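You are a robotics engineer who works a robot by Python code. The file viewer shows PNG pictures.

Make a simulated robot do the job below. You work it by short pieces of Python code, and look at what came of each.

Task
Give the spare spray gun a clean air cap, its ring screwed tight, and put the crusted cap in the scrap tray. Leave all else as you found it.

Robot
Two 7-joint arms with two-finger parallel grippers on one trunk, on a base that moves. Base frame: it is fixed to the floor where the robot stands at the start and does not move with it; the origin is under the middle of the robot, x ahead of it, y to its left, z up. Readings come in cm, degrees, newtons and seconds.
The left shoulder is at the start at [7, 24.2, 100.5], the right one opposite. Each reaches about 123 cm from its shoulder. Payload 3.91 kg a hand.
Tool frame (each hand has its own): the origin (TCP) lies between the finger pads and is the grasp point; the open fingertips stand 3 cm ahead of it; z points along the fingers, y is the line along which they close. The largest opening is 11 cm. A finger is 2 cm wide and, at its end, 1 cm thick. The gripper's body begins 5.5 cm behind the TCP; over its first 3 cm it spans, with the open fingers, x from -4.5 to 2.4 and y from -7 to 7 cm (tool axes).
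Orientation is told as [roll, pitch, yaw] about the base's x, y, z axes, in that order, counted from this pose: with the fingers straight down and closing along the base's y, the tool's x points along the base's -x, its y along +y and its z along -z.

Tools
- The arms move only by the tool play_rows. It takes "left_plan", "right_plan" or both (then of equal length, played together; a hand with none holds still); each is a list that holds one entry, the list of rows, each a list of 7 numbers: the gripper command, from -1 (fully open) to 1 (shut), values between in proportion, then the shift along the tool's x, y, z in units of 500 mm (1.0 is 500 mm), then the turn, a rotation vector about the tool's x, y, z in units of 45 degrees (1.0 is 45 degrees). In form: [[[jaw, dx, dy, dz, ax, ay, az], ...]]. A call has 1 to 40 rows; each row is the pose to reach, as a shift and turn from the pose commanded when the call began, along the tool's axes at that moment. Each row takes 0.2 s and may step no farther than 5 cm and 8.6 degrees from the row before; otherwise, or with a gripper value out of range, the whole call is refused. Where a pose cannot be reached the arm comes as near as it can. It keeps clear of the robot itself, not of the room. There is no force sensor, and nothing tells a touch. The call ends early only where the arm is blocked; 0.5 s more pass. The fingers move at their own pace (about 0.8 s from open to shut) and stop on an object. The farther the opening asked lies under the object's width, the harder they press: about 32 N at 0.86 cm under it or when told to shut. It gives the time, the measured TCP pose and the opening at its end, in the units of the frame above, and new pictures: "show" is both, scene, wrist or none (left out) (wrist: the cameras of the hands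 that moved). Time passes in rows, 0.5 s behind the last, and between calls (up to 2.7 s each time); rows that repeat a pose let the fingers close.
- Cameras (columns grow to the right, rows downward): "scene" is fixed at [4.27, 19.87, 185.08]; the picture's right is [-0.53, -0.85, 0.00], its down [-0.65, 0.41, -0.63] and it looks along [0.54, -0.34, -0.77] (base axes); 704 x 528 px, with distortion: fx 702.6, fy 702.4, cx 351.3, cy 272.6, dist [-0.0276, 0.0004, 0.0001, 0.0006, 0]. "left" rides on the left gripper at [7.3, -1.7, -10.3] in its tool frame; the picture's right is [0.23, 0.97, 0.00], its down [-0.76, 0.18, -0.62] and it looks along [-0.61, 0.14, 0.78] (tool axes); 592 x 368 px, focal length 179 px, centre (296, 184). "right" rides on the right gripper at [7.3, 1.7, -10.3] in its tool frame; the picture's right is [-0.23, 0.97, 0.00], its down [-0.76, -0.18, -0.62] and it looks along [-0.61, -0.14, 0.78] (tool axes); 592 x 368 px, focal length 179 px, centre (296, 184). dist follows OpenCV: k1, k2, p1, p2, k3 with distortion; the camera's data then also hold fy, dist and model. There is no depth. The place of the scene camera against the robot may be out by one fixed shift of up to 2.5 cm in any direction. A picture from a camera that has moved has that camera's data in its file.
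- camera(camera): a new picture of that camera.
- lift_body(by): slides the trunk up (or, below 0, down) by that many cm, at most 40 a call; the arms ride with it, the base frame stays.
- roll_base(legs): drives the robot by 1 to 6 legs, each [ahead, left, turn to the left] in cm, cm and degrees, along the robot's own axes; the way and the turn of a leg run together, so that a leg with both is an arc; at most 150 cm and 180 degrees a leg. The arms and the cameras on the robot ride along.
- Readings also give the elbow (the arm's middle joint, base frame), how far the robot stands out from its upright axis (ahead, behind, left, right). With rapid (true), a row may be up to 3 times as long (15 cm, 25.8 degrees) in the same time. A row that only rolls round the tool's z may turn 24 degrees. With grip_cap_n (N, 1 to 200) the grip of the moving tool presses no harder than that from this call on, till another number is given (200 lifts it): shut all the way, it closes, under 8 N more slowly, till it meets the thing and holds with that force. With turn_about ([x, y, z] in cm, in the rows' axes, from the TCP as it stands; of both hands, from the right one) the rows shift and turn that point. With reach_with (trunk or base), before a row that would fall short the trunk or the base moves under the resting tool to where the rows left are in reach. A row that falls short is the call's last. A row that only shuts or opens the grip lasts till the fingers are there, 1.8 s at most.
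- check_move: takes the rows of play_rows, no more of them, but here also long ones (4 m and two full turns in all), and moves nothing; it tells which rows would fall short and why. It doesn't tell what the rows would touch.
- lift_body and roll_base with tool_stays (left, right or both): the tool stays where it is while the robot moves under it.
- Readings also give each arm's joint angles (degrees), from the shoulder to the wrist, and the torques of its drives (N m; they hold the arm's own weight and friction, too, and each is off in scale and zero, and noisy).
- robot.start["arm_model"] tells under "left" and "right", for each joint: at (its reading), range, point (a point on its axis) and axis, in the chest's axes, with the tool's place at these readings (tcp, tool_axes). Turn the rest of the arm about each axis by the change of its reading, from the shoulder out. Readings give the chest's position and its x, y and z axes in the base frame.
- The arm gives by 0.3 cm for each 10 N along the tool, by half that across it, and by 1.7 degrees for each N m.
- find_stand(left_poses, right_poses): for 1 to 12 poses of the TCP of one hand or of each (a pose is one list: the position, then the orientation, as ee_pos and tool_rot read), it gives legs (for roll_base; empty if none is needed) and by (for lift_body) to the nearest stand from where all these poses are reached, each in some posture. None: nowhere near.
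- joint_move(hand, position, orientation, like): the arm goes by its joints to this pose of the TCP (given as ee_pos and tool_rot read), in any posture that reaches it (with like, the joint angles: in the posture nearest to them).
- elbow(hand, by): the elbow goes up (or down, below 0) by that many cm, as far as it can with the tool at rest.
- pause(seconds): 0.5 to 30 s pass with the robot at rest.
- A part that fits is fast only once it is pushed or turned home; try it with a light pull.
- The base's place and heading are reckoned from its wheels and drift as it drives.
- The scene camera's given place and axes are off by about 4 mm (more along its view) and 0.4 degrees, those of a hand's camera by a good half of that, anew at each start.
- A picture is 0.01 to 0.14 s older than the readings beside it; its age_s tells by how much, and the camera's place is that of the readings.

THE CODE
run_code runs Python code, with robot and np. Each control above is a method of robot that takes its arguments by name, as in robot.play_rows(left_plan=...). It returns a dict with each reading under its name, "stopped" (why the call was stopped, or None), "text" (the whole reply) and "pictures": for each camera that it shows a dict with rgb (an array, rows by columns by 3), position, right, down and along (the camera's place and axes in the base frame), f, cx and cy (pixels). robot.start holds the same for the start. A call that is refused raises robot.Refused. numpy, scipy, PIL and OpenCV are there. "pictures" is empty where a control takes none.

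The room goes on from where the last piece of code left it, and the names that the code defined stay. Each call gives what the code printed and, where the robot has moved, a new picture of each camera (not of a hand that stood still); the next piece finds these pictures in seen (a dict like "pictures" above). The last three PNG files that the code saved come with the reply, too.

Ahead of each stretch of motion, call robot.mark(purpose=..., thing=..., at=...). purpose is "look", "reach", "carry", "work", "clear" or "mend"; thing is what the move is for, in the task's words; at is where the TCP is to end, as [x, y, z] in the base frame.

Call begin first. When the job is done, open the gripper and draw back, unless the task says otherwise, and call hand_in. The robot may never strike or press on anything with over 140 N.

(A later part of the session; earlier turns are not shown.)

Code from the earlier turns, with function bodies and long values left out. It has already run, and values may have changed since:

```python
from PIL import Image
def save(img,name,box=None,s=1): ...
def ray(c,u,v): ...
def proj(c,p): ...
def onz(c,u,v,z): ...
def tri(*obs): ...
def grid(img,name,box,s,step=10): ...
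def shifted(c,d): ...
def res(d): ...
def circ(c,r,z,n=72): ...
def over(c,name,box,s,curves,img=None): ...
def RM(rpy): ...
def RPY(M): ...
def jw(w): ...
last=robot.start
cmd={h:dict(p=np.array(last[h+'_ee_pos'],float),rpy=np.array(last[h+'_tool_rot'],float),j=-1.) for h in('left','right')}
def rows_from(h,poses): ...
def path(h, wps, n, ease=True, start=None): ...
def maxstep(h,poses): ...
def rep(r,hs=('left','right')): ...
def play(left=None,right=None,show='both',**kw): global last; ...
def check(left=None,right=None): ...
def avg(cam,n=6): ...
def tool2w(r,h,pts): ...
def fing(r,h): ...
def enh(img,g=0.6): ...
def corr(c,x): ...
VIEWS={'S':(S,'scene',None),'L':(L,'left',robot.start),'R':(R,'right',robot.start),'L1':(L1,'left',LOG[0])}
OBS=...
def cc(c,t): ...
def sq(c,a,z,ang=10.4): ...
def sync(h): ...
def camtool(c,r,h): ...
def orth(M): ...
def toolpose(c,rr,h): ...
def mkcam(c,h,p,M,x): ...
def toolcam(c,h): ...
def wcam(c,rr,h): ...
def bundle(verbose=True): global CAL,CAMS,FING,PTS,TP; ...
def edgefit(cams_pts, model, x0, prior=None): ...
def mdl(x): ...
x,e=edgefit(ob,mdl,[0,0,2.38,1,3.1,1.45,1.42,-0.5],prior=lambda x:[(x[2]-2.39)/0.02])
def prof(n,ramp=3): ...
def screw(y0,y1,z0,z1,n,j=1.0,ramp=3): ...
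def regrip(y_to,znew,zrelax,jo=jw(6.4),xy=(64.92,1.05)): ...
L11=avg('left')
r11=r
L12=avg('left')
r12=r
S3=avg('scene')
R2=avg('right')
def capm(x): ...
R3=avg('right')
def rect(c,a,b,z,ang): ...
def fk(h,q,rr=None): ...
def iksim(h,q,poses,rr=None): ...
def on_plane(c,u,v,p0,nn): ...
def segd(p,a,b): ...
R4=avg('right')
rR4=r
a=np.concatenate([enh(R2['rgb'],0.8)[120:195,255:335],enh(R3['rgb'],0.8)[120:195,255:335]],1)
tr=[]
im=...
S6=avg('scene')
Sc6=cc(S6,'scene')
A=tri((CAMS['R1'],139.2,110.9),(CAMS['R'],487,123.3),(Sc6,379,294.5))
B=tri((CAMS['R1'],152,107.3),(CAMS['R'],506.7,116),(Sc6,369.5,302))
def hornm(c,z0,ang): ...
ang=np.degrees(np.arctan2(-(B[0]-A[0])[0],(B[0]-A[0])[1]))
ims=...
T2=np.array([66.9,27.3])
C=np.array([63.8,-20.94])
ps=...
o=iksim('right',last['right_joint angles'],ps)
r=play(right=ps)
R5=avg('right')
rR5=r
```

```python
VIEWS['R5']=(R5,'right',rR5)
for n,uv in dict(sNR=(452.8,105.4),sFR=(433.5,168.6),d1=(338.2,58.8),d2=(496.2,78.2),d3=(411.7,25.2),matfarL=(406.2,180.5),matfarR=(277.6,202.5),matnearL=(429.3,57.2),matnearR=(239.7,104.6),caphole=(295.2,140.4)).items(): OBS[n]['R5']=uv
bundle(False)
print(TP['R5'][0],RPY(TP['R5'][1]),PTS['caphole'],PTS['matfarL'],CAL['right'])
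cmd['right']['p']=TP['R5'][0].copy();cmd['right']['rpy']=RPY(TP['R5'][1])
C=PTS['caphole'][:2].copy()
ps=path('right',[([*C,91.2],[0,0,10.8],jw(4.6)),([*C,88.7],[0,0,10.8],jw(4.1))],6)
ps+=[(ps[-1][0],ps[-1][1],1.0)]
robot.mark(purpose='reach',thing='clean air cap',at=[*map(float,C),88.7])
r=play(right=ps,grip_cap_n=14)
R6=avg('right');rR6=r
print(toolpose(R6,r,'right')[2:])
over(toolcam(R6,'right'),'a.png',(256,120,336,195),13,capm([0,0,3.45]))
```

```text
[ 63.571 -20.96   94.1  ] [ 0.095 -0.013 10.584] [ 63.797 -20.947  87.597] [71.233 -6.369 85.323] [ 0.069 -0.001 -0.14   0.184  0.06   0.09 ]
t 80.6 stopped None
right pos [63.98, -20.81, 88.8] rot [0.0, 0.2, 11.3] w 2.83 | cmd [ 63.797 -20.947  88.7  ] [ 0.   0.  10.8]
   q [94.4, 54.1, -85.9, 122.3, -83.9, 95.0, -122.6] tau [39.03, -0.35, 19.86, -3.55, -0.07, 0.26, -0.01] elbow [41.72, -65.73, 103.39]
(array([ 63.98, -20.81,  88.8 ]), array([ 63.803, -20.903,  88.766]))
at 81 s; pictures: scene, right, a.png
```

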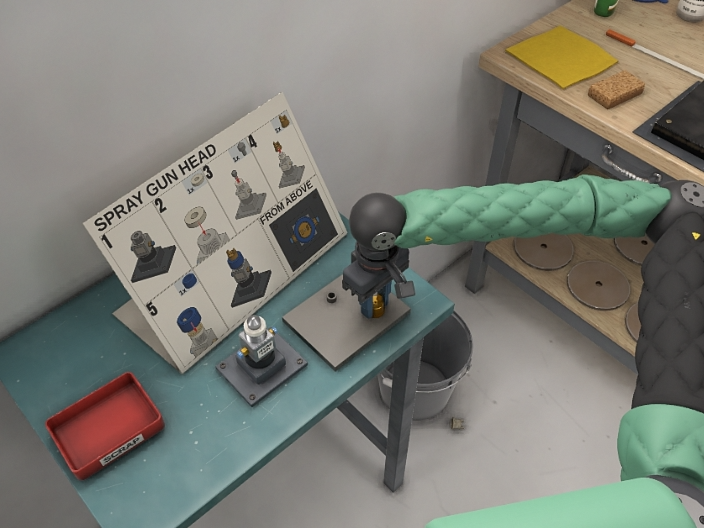

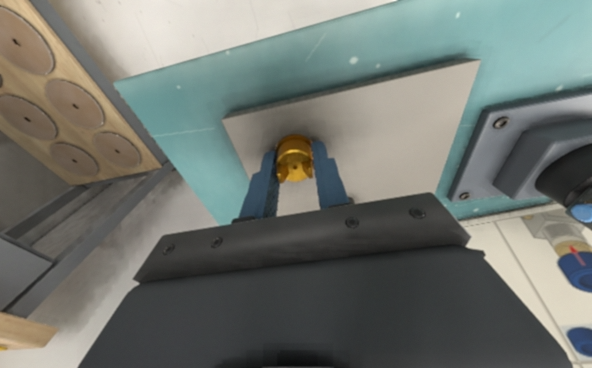

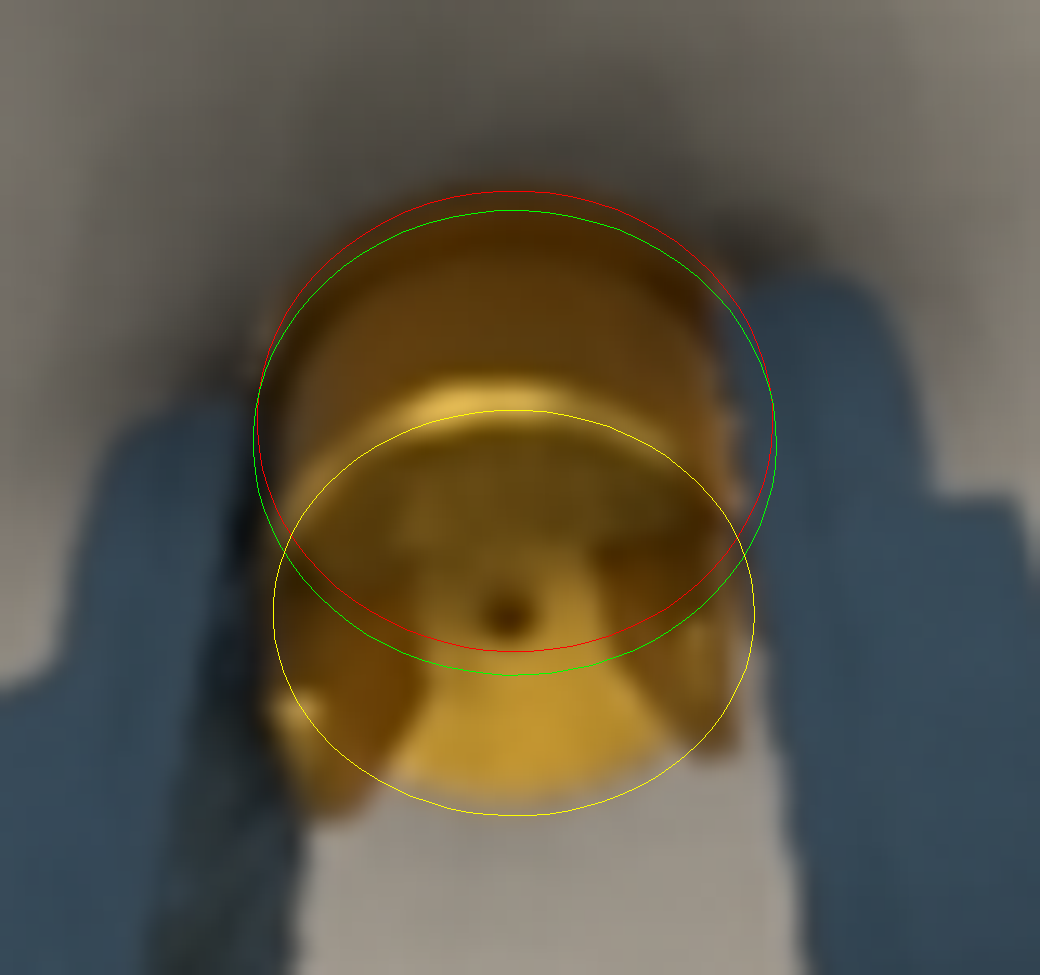

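```python
cmd['right']['p']=np.array([63.85,-20.88,88.76]);cmd['right']['rpy']=np.array([0,0.1,11.1])
G=np.array([64.92,1.04])
ps=path('right',[([63.85,-20.6,93],[0,0,11],1.0,1.0),([64.1,-15.5,100.5],[0,0,10.8],1.0,1.2),([64.6,-6,103.4],[0,0,10.5],1.0,1.2),([*G,103.0],[0,0,10.4],1.0,1.1)],20)
print(maxstep('right',ps))
robot.mark(purpose='carry',thing='clean air cap onto the spare spray gun',at=[64.92,1.04,103.0])
r=play(right=ps)
R7=avg('right');rR7=r;S7=avg('scene')
print(toolpose(R7,r,'right')[2:])
over(toolcam(R7,'right'),'a.png',(256,100,336,195),11,capm([0,0,3.45]))
grid(R7['rgb'],'b.png',(235,50,365,180),8)
grid(S7['rgb'],'c.png',(215,275,295,365),11)
```

```text
(np.float64(2.4830251662632037), np.float64(0.080711902005961))
t 85.2 stopped None
right pos [65.02, 1.02, 103.11] rot [0.0, 0.1, 10.1] w 2.83 | cmd [ 64.92   1.04 103.  ] [ 0.   0.  10.4]
   q [104.4, 29.3, -81.9, 109.7, -73.2, 99.5, -107.6] tau [47.43, 0.39, 20.07, -7.4, 0.0, 0.49, -0.02] elbow [54.64, -47.79, 113.49]
(array([ 65.02,   1.02, 103.11]), array([ 65.01 ,   1.015, 102.964]))
at 85 s; pictures: scene, right, a.png, b.png, c.png
```

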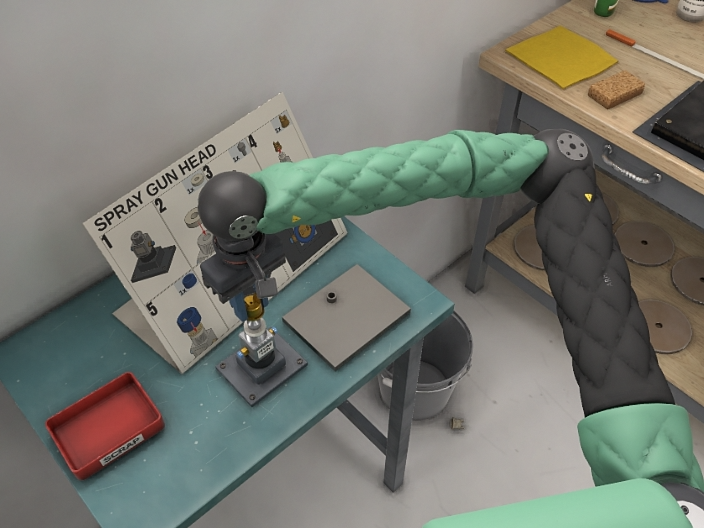

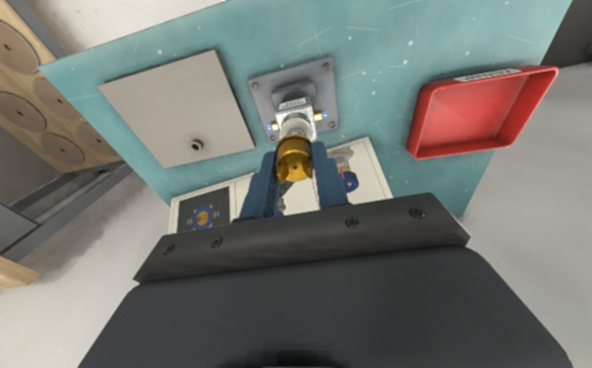

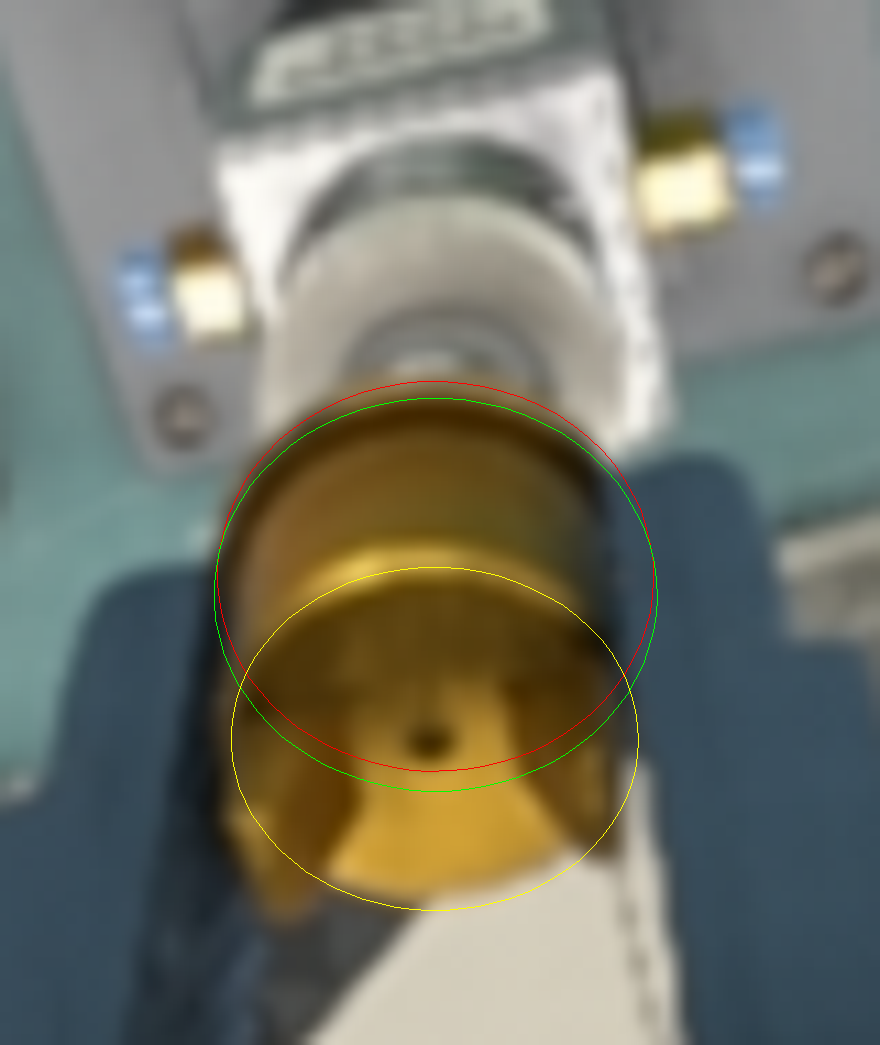

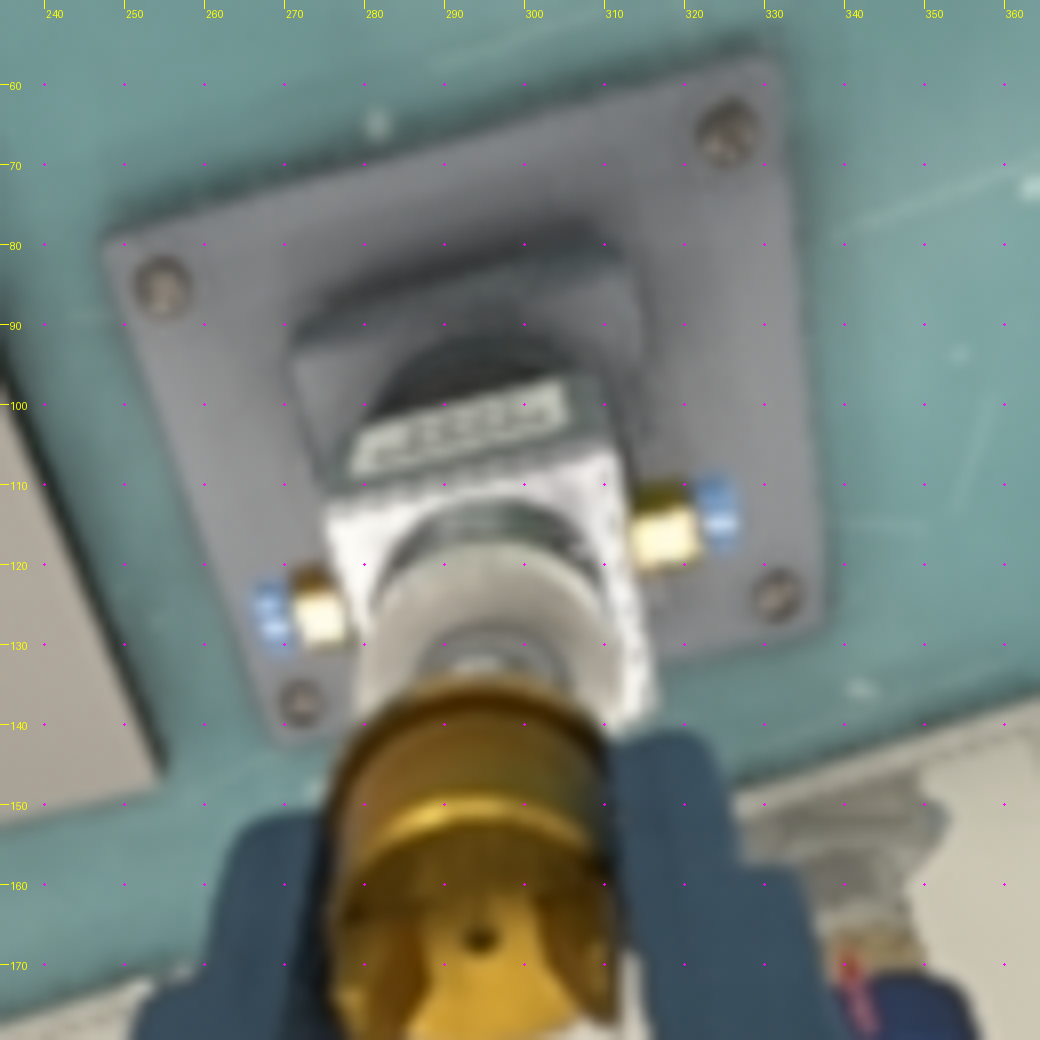

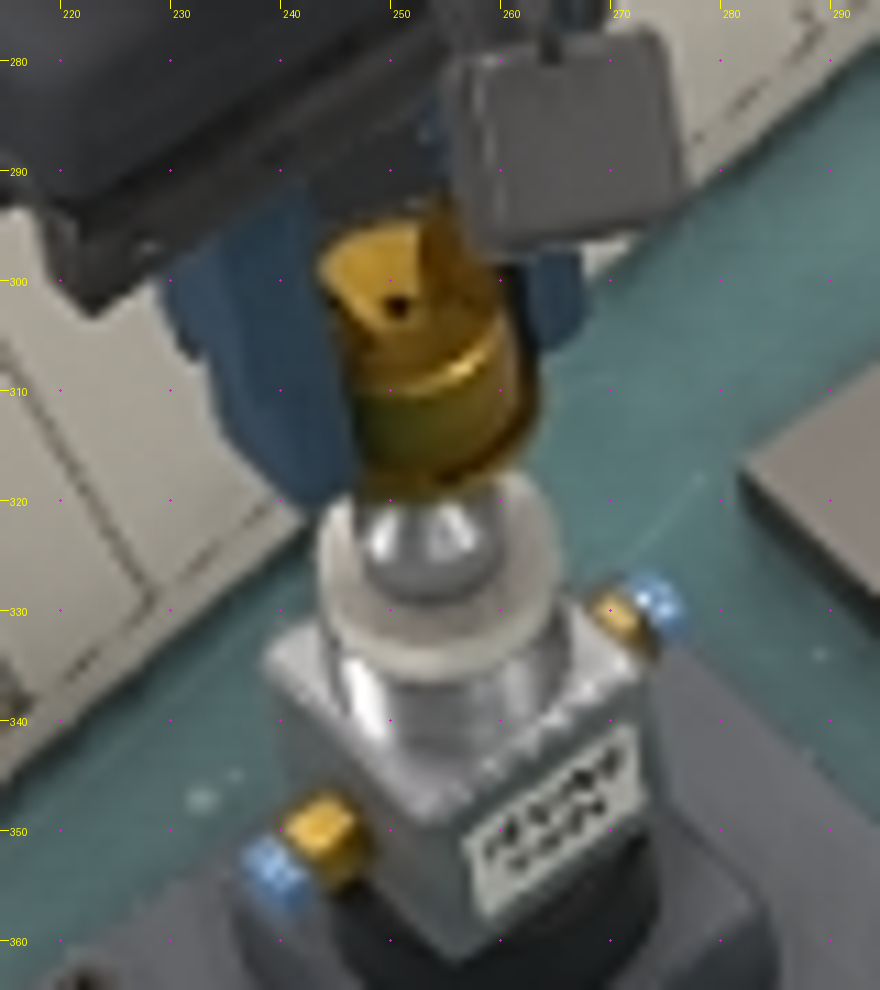

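```python
VIEWS['R7']=(R7,'right',rR7)
for n,uv in dict(sFL=(331.5,123.8),sNR=(254.8,85.4),sNL=(325.5,66),sFR=(272.2,137.4),d2=(281.6,65),d4=(363.3,72.7),matfarL=(254.3,147.5)).items(): OBS[n]['R7']=uv
bundle(False)
for v in('R2','R3','R7'):print(v,TP[v][0],RPY(TP[v][1]))
Gs=((PTS['sFL']+PTS['sFR']+PTS['sNL']+PTS['sNR'])/4);print(Gs)
CTr=toolcam(R7,'right')
print('hole in tool',onz(CTr,294.6,166.8,1.17), 'crusted',onz(CTr,295,164.8,1.45))
# baffle in R7,R3,R2
def bm(x): return [circ(x[:2],x[2],x[3]),circ(x[:2],x[2],x[4]),circ(x[:2],1.0,x[5])]
ob=[(CAMS['R7'],0,[(295,117.4),(285,121),(306,121)]),(CAMS['R7'],1,[(279,135),(312.5,134)]),
(CAMS['R3'],0,[(294,109.8),(284,113.5),(304,113)]),(CAMS['R3'],1,[(278.3,127),(309.7,126)]),
(CAMS['R2'],0,[(295,129.3),(284,132.5),(306,132.7)])]
xb,e=edgefit(ob,bm,[64.9,1.04,1.7,95.6,96.2,96.8],prior=lambda x:[(x[4]-96.2)/0.05,(x[5]-96.8),(x[3]-95.55)/0.1]);print(xb,e)
cv=bm(xb)
over(CAMS['R7'],'a.png',(265,100,325,150),14,cv)
```

```text
R2 [64.958  1.104 99.995] [-0.213 -0.235 10.679]
R3 [ 65.014   1.2   105.014] [-0.229 -0.276 10.712]
R7 [ 64.987   0.999 103.04 ] [ 0.029  0.133 10.126]
[64.894  1.042 85.037]
hole in tool [ 0.074 -0.018  1.17 ] crusted [0.071 0.011 1.45 ]
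[64.915  1.056  1.717 95.561 96.2   96.8  ] [ 0.173 -0.022  0.269  0.169  0.081 -0.541 -0.456 -0.726 -0.206 -0.032
  0.338  0.461  0.241  0.     0.     0.111]
at 85 s; pictures: a.png
```

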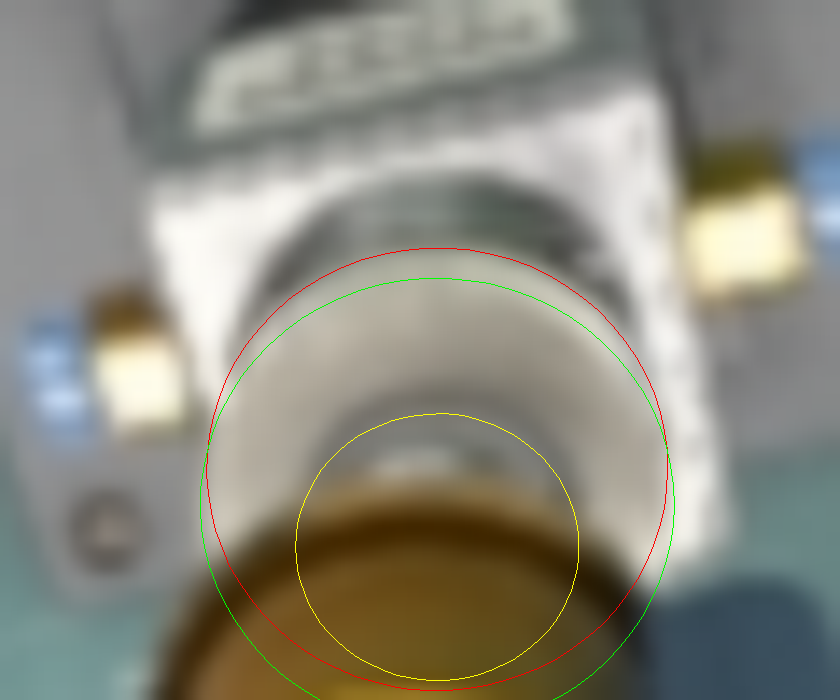

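```python
cmd['right']['p']=TP['R7'][0].copy();cmd['right']['rpy']=RPY(TP['R7'][1])
T=[64.98,1.07]
ps=path('right',[([*T,101.8],[0,0,10.4],1.0,0.8),([*T,100.3],[0,0,10.4],1.0,1.0),([*T,99.42],[0,0,10.4],1.0,1.0)],10)
robot.mark(purpose='carry',thing='clean air cap onto the spare spray gun',at=[64.98,1.07,99.6])
r=play(right=ps)
R8=avg('right');rR8=r;S8=avg('scene')
print(toolpose(R8,r,'right')[2:])
over(toolcam(R8,'right'),'a.png',(256,100,336,195),11,capm([0.07,-0.02,3.45]))
a=np.concatenate([enh(R2['rgb'],0.8)[100:195,255:335],enh(R8['rgb'],0.8)[100:195,255:335]],1)
save(a,'b.png',None,9)
a=np.concatenate([S3['rgb'][295:365,225:285],S8['rgb'][295:365,225:285]],1)
save(a,'c.png',None,12)
```

```text
t 87.4 stopped None
right pos [65.1, 0.94, 99.81] rot [-0.2, -0.2, 10.7] w 2.83 | cmd [64.98  1.07 99.42] [ 0.   0.  10.4]
   q [102.6, 29.7, -83.6, 111.1, -75.7, 97.6, -107.8] tau [41.79, 0.75, 16.43, -5.43, -0.35, 0.49, -0.07] elbow [54.7, -47.85, 111.54]
(array([65.1 ,  0.94, 99.81]), array([65.042,  0.929, 99.53 ]))
at 87 s; pictures: scene, right, a.png, b.png, c.png
```

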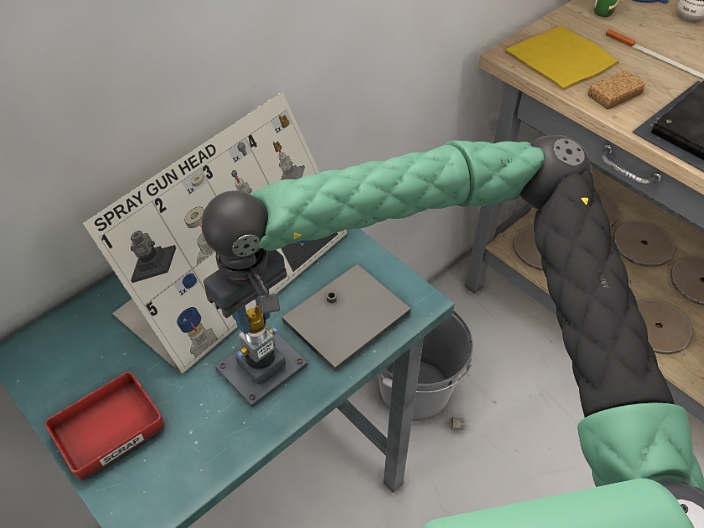

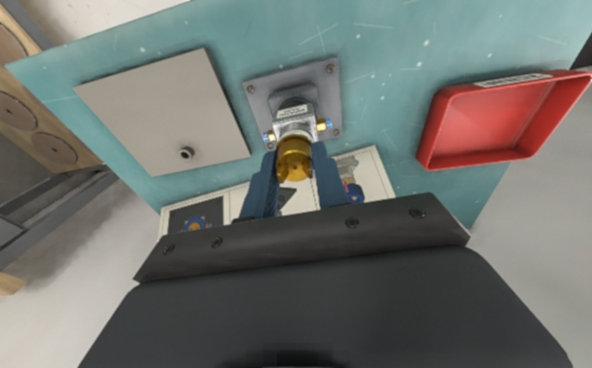

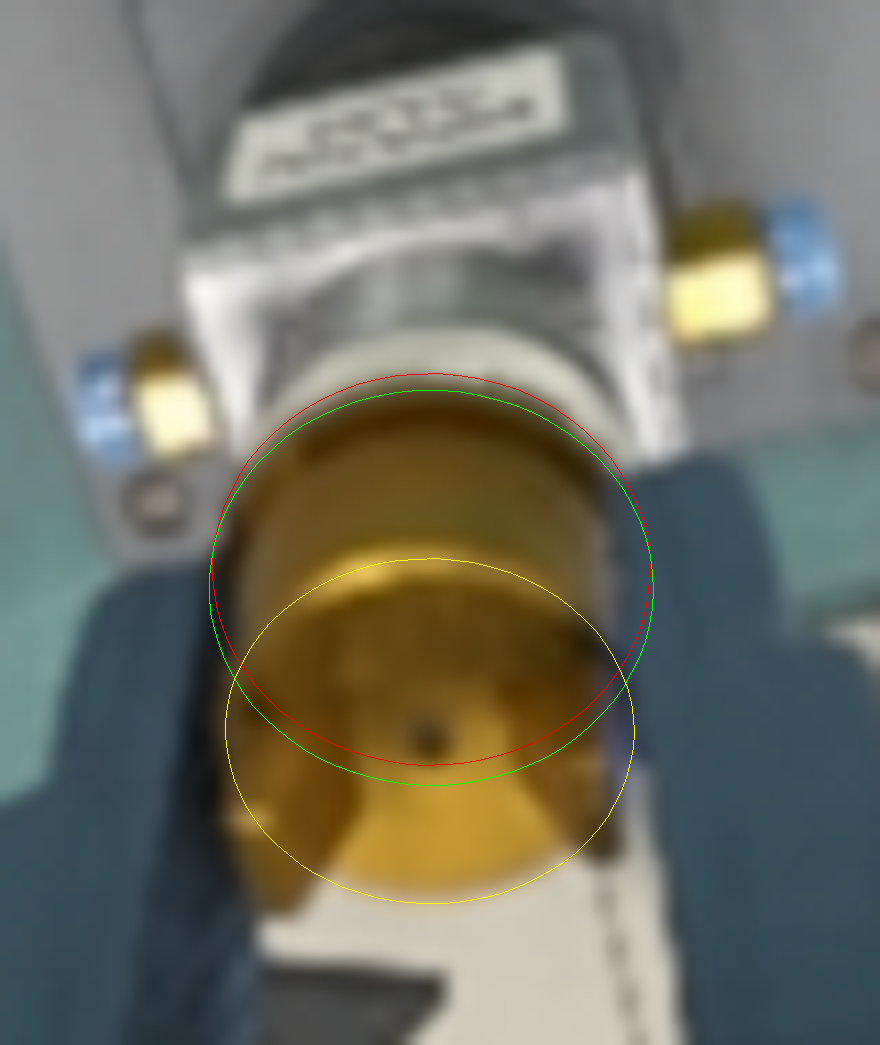

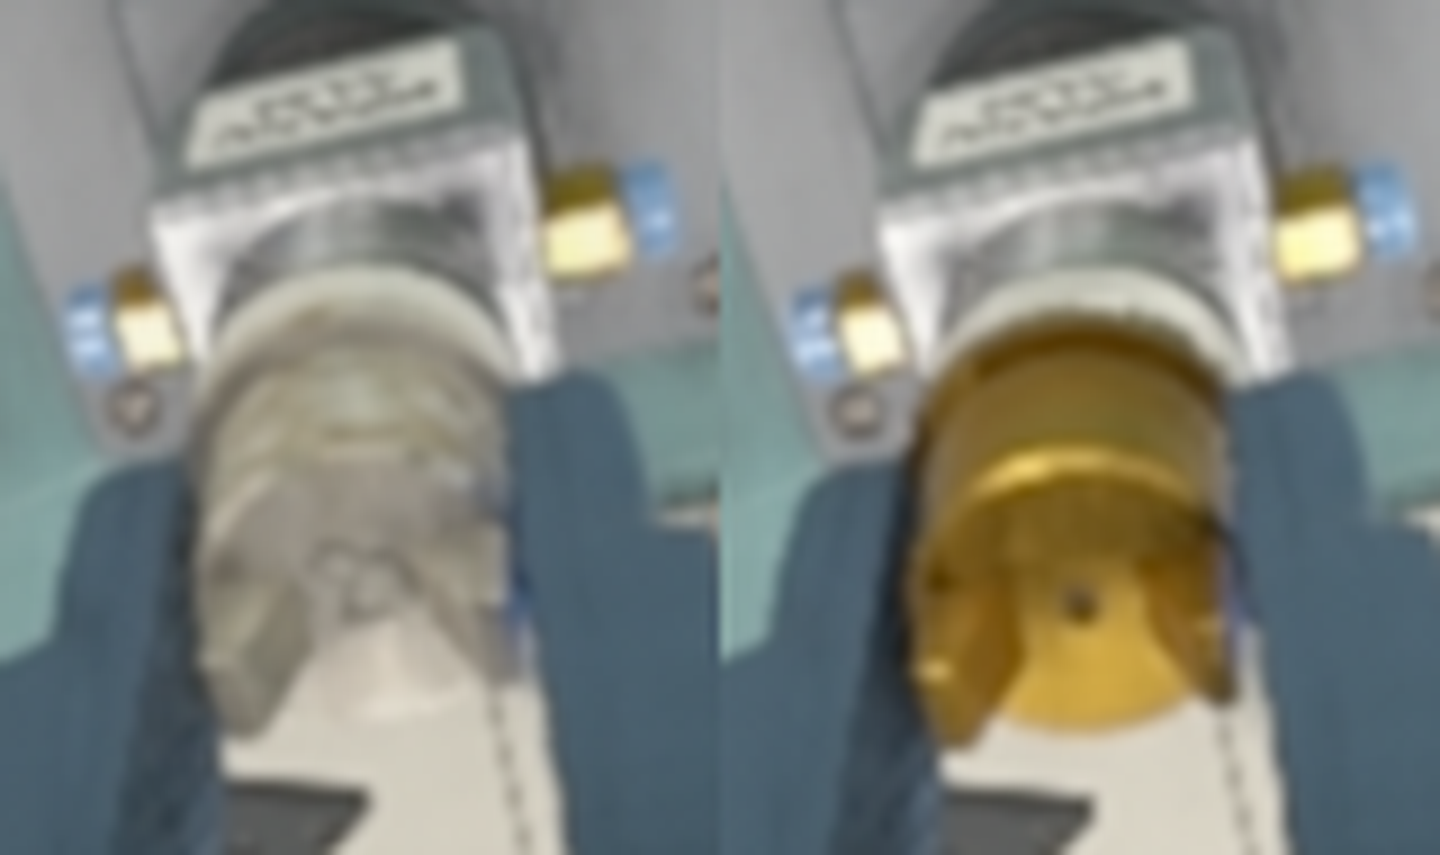

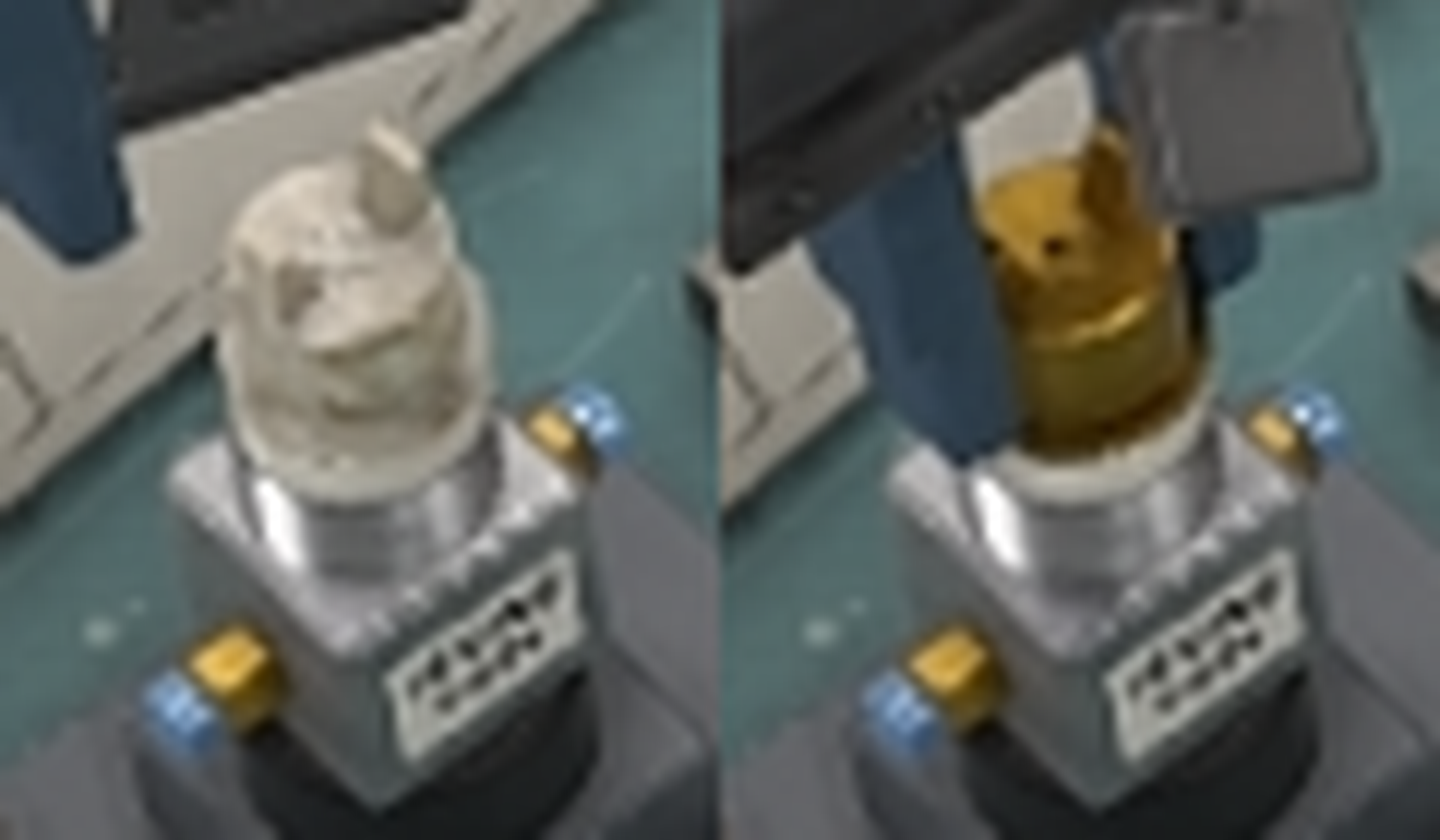

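```python
def refine(c,uv,dark=True,rad=4):
    g=np.asarray(c['rgb'],float).mean(2);u,v=int(round(uv[0])),int(round(uv[1]))
    w=g[v-rad:v+rad+1,u-rad:u+rad+1];m=np.median(w);w=np.clip((m-w) if dark else (w-m),0,None)**2
    yy,xx=np.mgrid[-rad:rad+1,-rad:rad+1];return u+(w*xx).sum()/w.sum(),v+(w*yy).sum()/w.sum()
def addview(name,c,rr,h,names):
    VIEWS[name]=(c,h,rr);w=wcam(c,rr,h)
    for n in names:
        uv=proj(w,PTS[n])
        if 8<uv[0]<584 and 8<uv[1]<360:
            q=refine(c,uv,n[0]=='s',5 if n[0]=='s' else 3);q=refine(c,q,n[0]=='s',5 if n[0]=='s' else 3);OBS[n][name]=q
addview('R8',R8,rR8,'right',['sFL','sNR','sNL','sFR','d1','d2','d3','d4'])
bundle(False);print(TP['R8'][0],RPY(TP['R8'][1]))
print('cap bottom z',TP['R8'][0][2]-3.46)
def hornm(c,z0,ang):
    cv=[circ(c,1.72,z0),circ(c,1.42,z0+2.15)]
    u=np.array([-np.sin(np.radians(ang)),np.cos(np.radians(ang))])
    for s in(-1,1): cv+=[rect(c+s*1.12*u,.45,.14,z0+3.4,ang)]
    return cv+[np.array([[*c,z0+2.3]])]
G=np.array([64.92,1.05])
ims=[over(CAMS[v],None,(260,120,330,192),10,hornm(G,96.2,10.4)) for v in('R2','R8')]
Image.fromarray(np.concatenate([np.array(i) for i in ims],1)).save('a.png')
```

```text
[65.071  0.96  99.664] [-0.195 -0.139 10.623]
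cap bottom z 96.20370541919768
at 87 s; pictures: a.png
```

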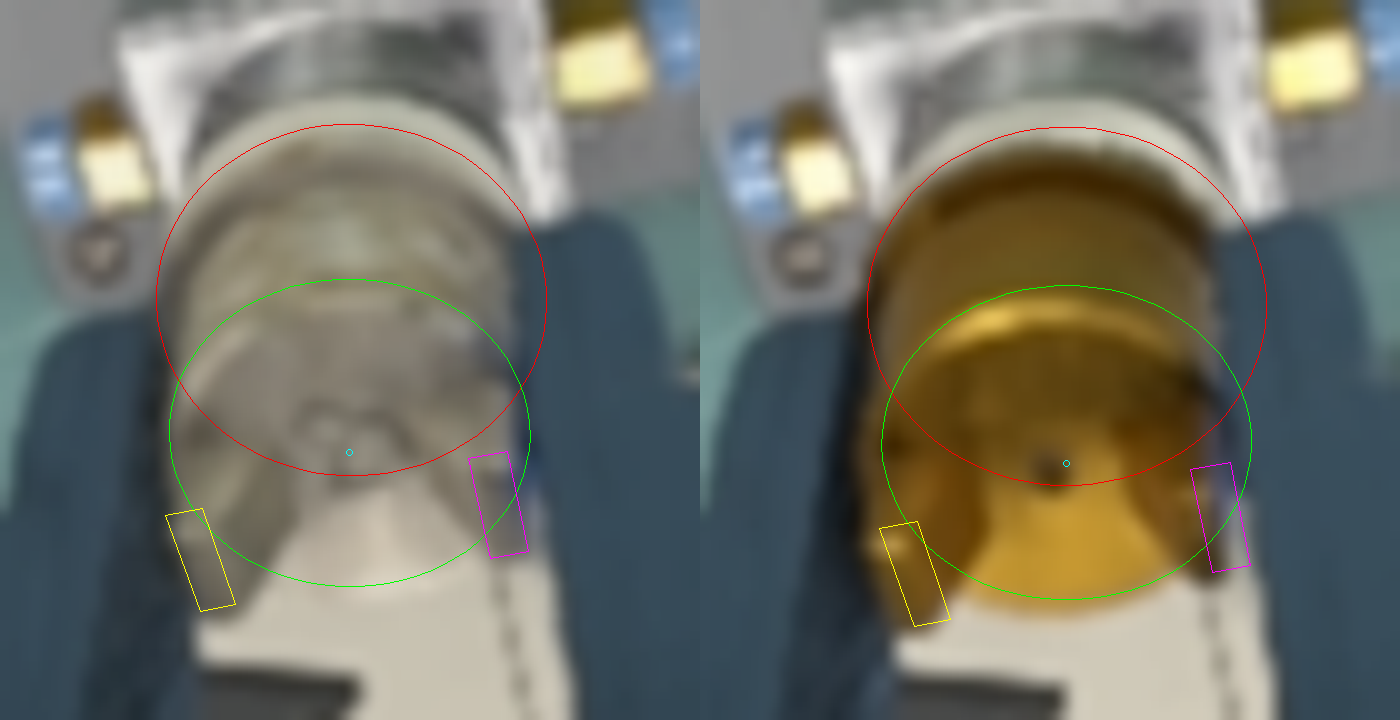

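```python
p=cmd['right']['p'].copy()+[-0.06,0.12,0.15]
pre=[(p,[0,0,10.2],1.0),(p,[0,0,10.2],1.0),(p,[0,0,10.2],jw(5.0))]
pr=pre+path('right',[([p[0],p[1],103.0],[0,0,10.2],jw(5.2),0.7),([63.5,-8,106],[0,0,8],jw(5.5),0.9),([58,-46,104],[0,0,0],jw(6),2.6)],22,start=pre[-1])
sync_l=toolpose(robot.camera(camera='left')['pictures']['left'],last,'left');print(sync_l[2:],RPY(sync_l[1]))
cmd['left']['p']=sync_l[0];rl=RPY(sync_l[1]);rl[2]+=360;cmd['left']['rpy']=rl
hold=[(cmd['left']['p'].copy(),rl.copy(),1.0)]*7
pl=hold+path('left',[([62.5,13,108],[0,0,268],1.0,2),([64.93,1.1,104.3],[0,0,270],1.0,1.3)],18)
print(maxstep('left',pl),maxstep('right',pr),min(np.linalg.norm(np.array(a[0])-b[0]) for a,b in zip(pl,pr)))
check(left=pl,right=pr)
robot.mark(purpose='carry',thing='ring back onto the spare spray gun (right hand lets go of the clean air cap)',at=[64.93,1.1,104.3])
r=play(left=pl,right=pr)
L15=avg('left');r15=r;R9=avg('right');S9=avg('scene')
print(toolpose(L15,r,'left')[2:])
over(toolcam(L15,'left'),'a.png',(226,50,366,210),7,mdl(np.r_[-0.07,0,x[2:]])[:3])
save(S9['rgb'],'b.png',(205,260,305,380),9)
```

```text
(array([ 54.99,  41.02, 111.75]), array([ 55.032,  41.033, 111.898])) [ -0.282  -0.021 -95.353]
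(np.float64(3.147123568613727), np.float64(0.37381422811193177)) (np.float64(3.3012860912374187), np.float64(0.7199956192388381)) 37.1786319169282
every row is in reach
t 94.0 stopped None
left pos [65.2, 0.83, 104.21] rot [0.2, 0.1, -89.7] w 4.67 | cmd [ 64.93   1.1  104.3 ] [  0.   0. 270.]
   q [128.8, 29.1, -109.7, 110.0, -58.6, 80.2, 162.6] tau [37.94, -6.33, 20.57, -14.54, 0.87, -0.3, -0.24] elbow [46.14, 47.31, 130.26]
right pos [58.39, -46.17, 103.84] rot [0.2, -0.2, 0.4] w 5.93 | cmd [ 58. -46. 104.] [ 0.  0. -0.]
   q [105.1, 77.1, -79.4, 118.9, -74.7, 109.8, -135.7] tau [27.74, -7.38, 19.25, -5.51, -0.01, 0.48, 0.03] elbow [21.85, -76.19, 104.97]
(array([ 65.2 ,   0.83, 104.21]), array([ 65.103,   0.859, 104.301]))
at 94 s; pictures: scene, right, left, a.png, b.png
```

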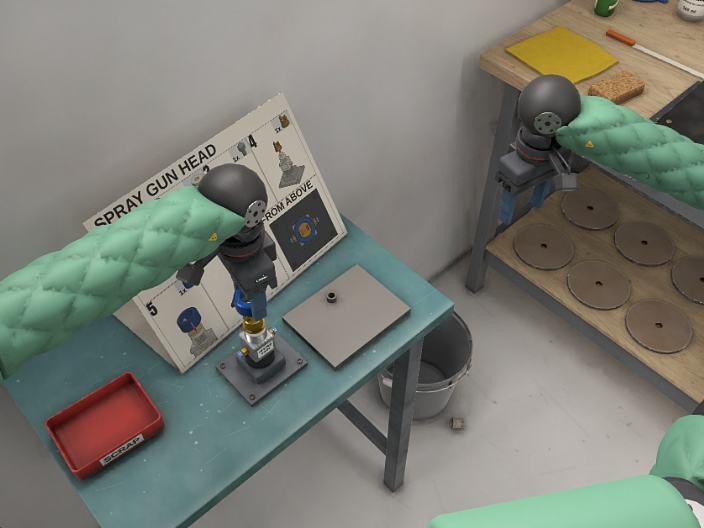

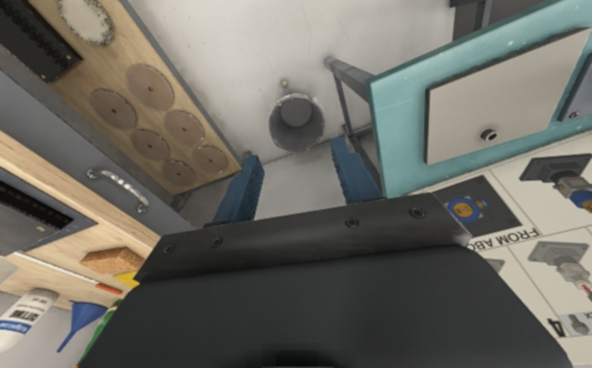

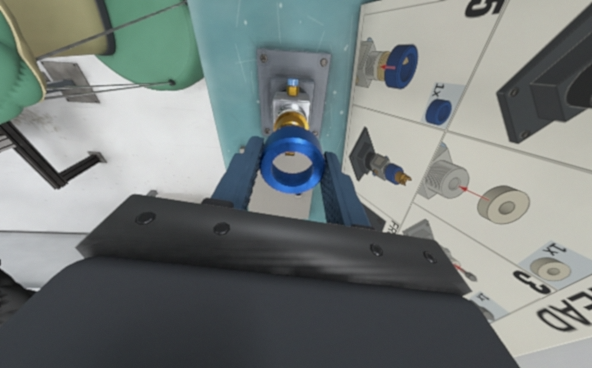

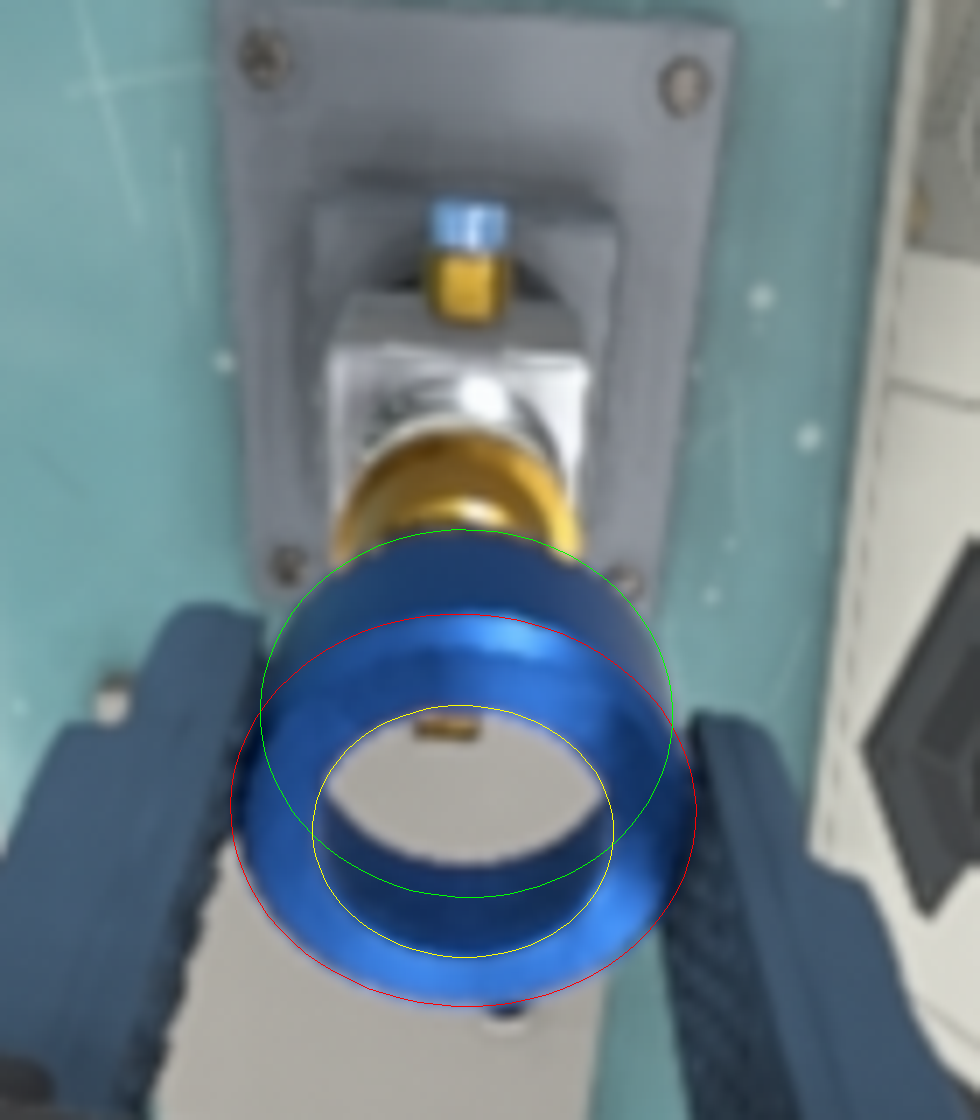

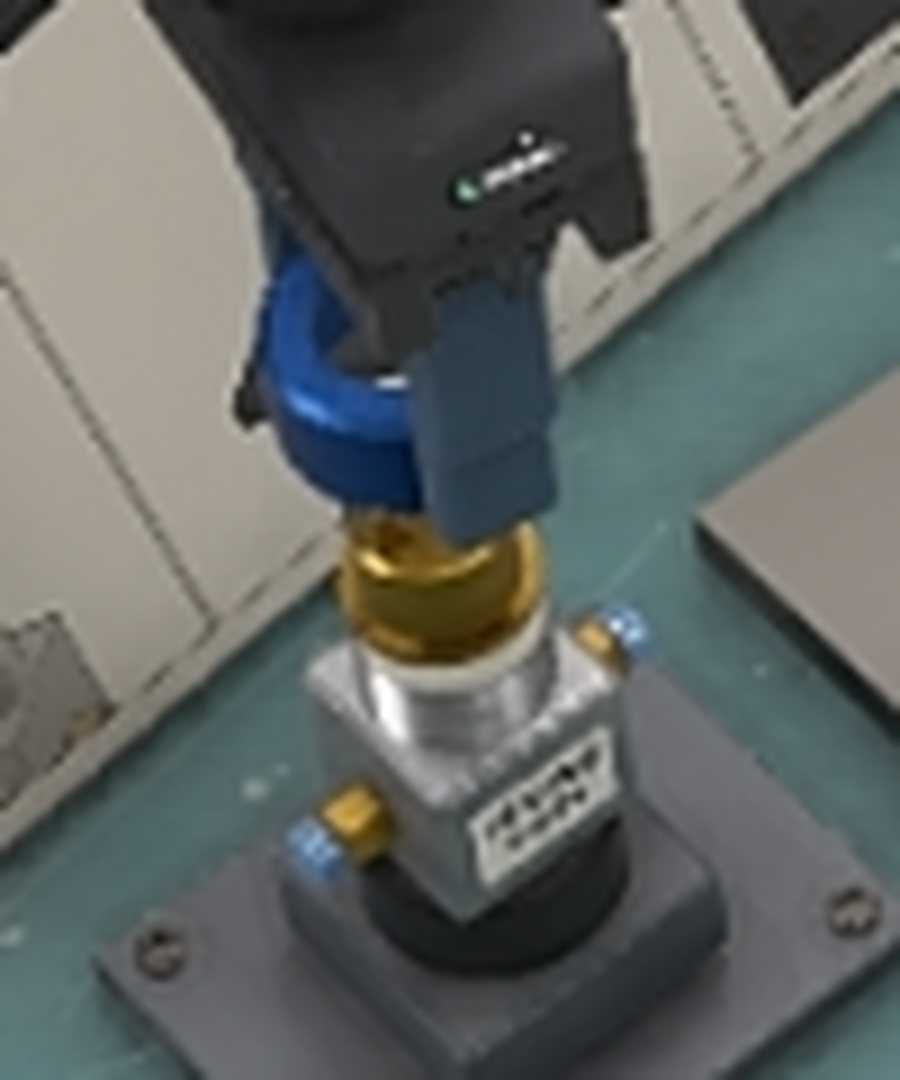

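```python
addview('L15',L15,r15,'left',['sFL','sNL','d2','d4','d5','d6'])
addview('L12',L12,r12,'left',['sFL','sNL','sNR','d2','d4','d5'])
addview('L11',L11,r11,'left',['sFL','sNL','d2','d5','d6'])
bundle(False)
for v in('L11','L12','L15'):print(v,TP[v][0],RPY(TP[v][1]),TP[v][0]+TP[v][1]@[-0.07,0,2])
print((PTS['sFL']+PTS['sFR']+PTS['sNL']+PTS['sNR'])/4)
cmd['left']['p']=TP['L15'][0].copy();rl=RPY(TP['L15'][1]);rl[2]+=360;cmd['left']['rpy']=rl
T=[64.92,1.11]
ps=path('left',[([*T,102.8],[0,0,270.3],1.0,1.0),([*T,99.8],[0,0,270.3],1.0,1.5),([*T,98.25],[0,0,270.3],1.0,1.5)],13)
robot.mark(purpose='carry',thing='ring back onto the spare spray gun',at=[64.92,1.11,98.4])
r=play(left=ps)
L16=avg('left');r16=r
print(toolpose(L16,r,'left')[2:])
over(toolcam(L16,'left'),'a.png',(226,100,366,220),9,mdl(np.r_[-0.07,0,x[2:]])[:3])
save(avg('scene')['rgb'],'b.png',(205,280,305,380),9)
```

```text
L11 [64.964  1.15  98.28 ] [  0.037   0.175 -87.195] [64.969  1.086 96.28 ]
L12 [64.905  1.061 98.328] [  0.093   0.202 -34.958] [64.959  1.028 96.328]
L15 [ 65.192   0.842 104.252] [  0.207   0.097 -89.678] [ 65.199   0.775 102.252]
[64.879  1.042 85.051]
t 97.1 stopped None
left pos [64.87, 1.1, 98.29] rot [0.1, 0.1, -89.7] w 4.67 | cmd [64.92  1.11 98.25] [  0.    0.  270.3]
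   q [125.8, 29.4, -111.9, 113.0, -62.7, 76.3, 164.6] tau [39.0, -5.18, 20.04, -12.92, 1.12, 0.75, -0.23] elbow [47.54, 47.78, 127.95]
(array([64.87,  1.1 , 98.29]), array([65.026,  1.235, 98.328]))
at 97 s; pictures: scene, left, a.png, b.png
```

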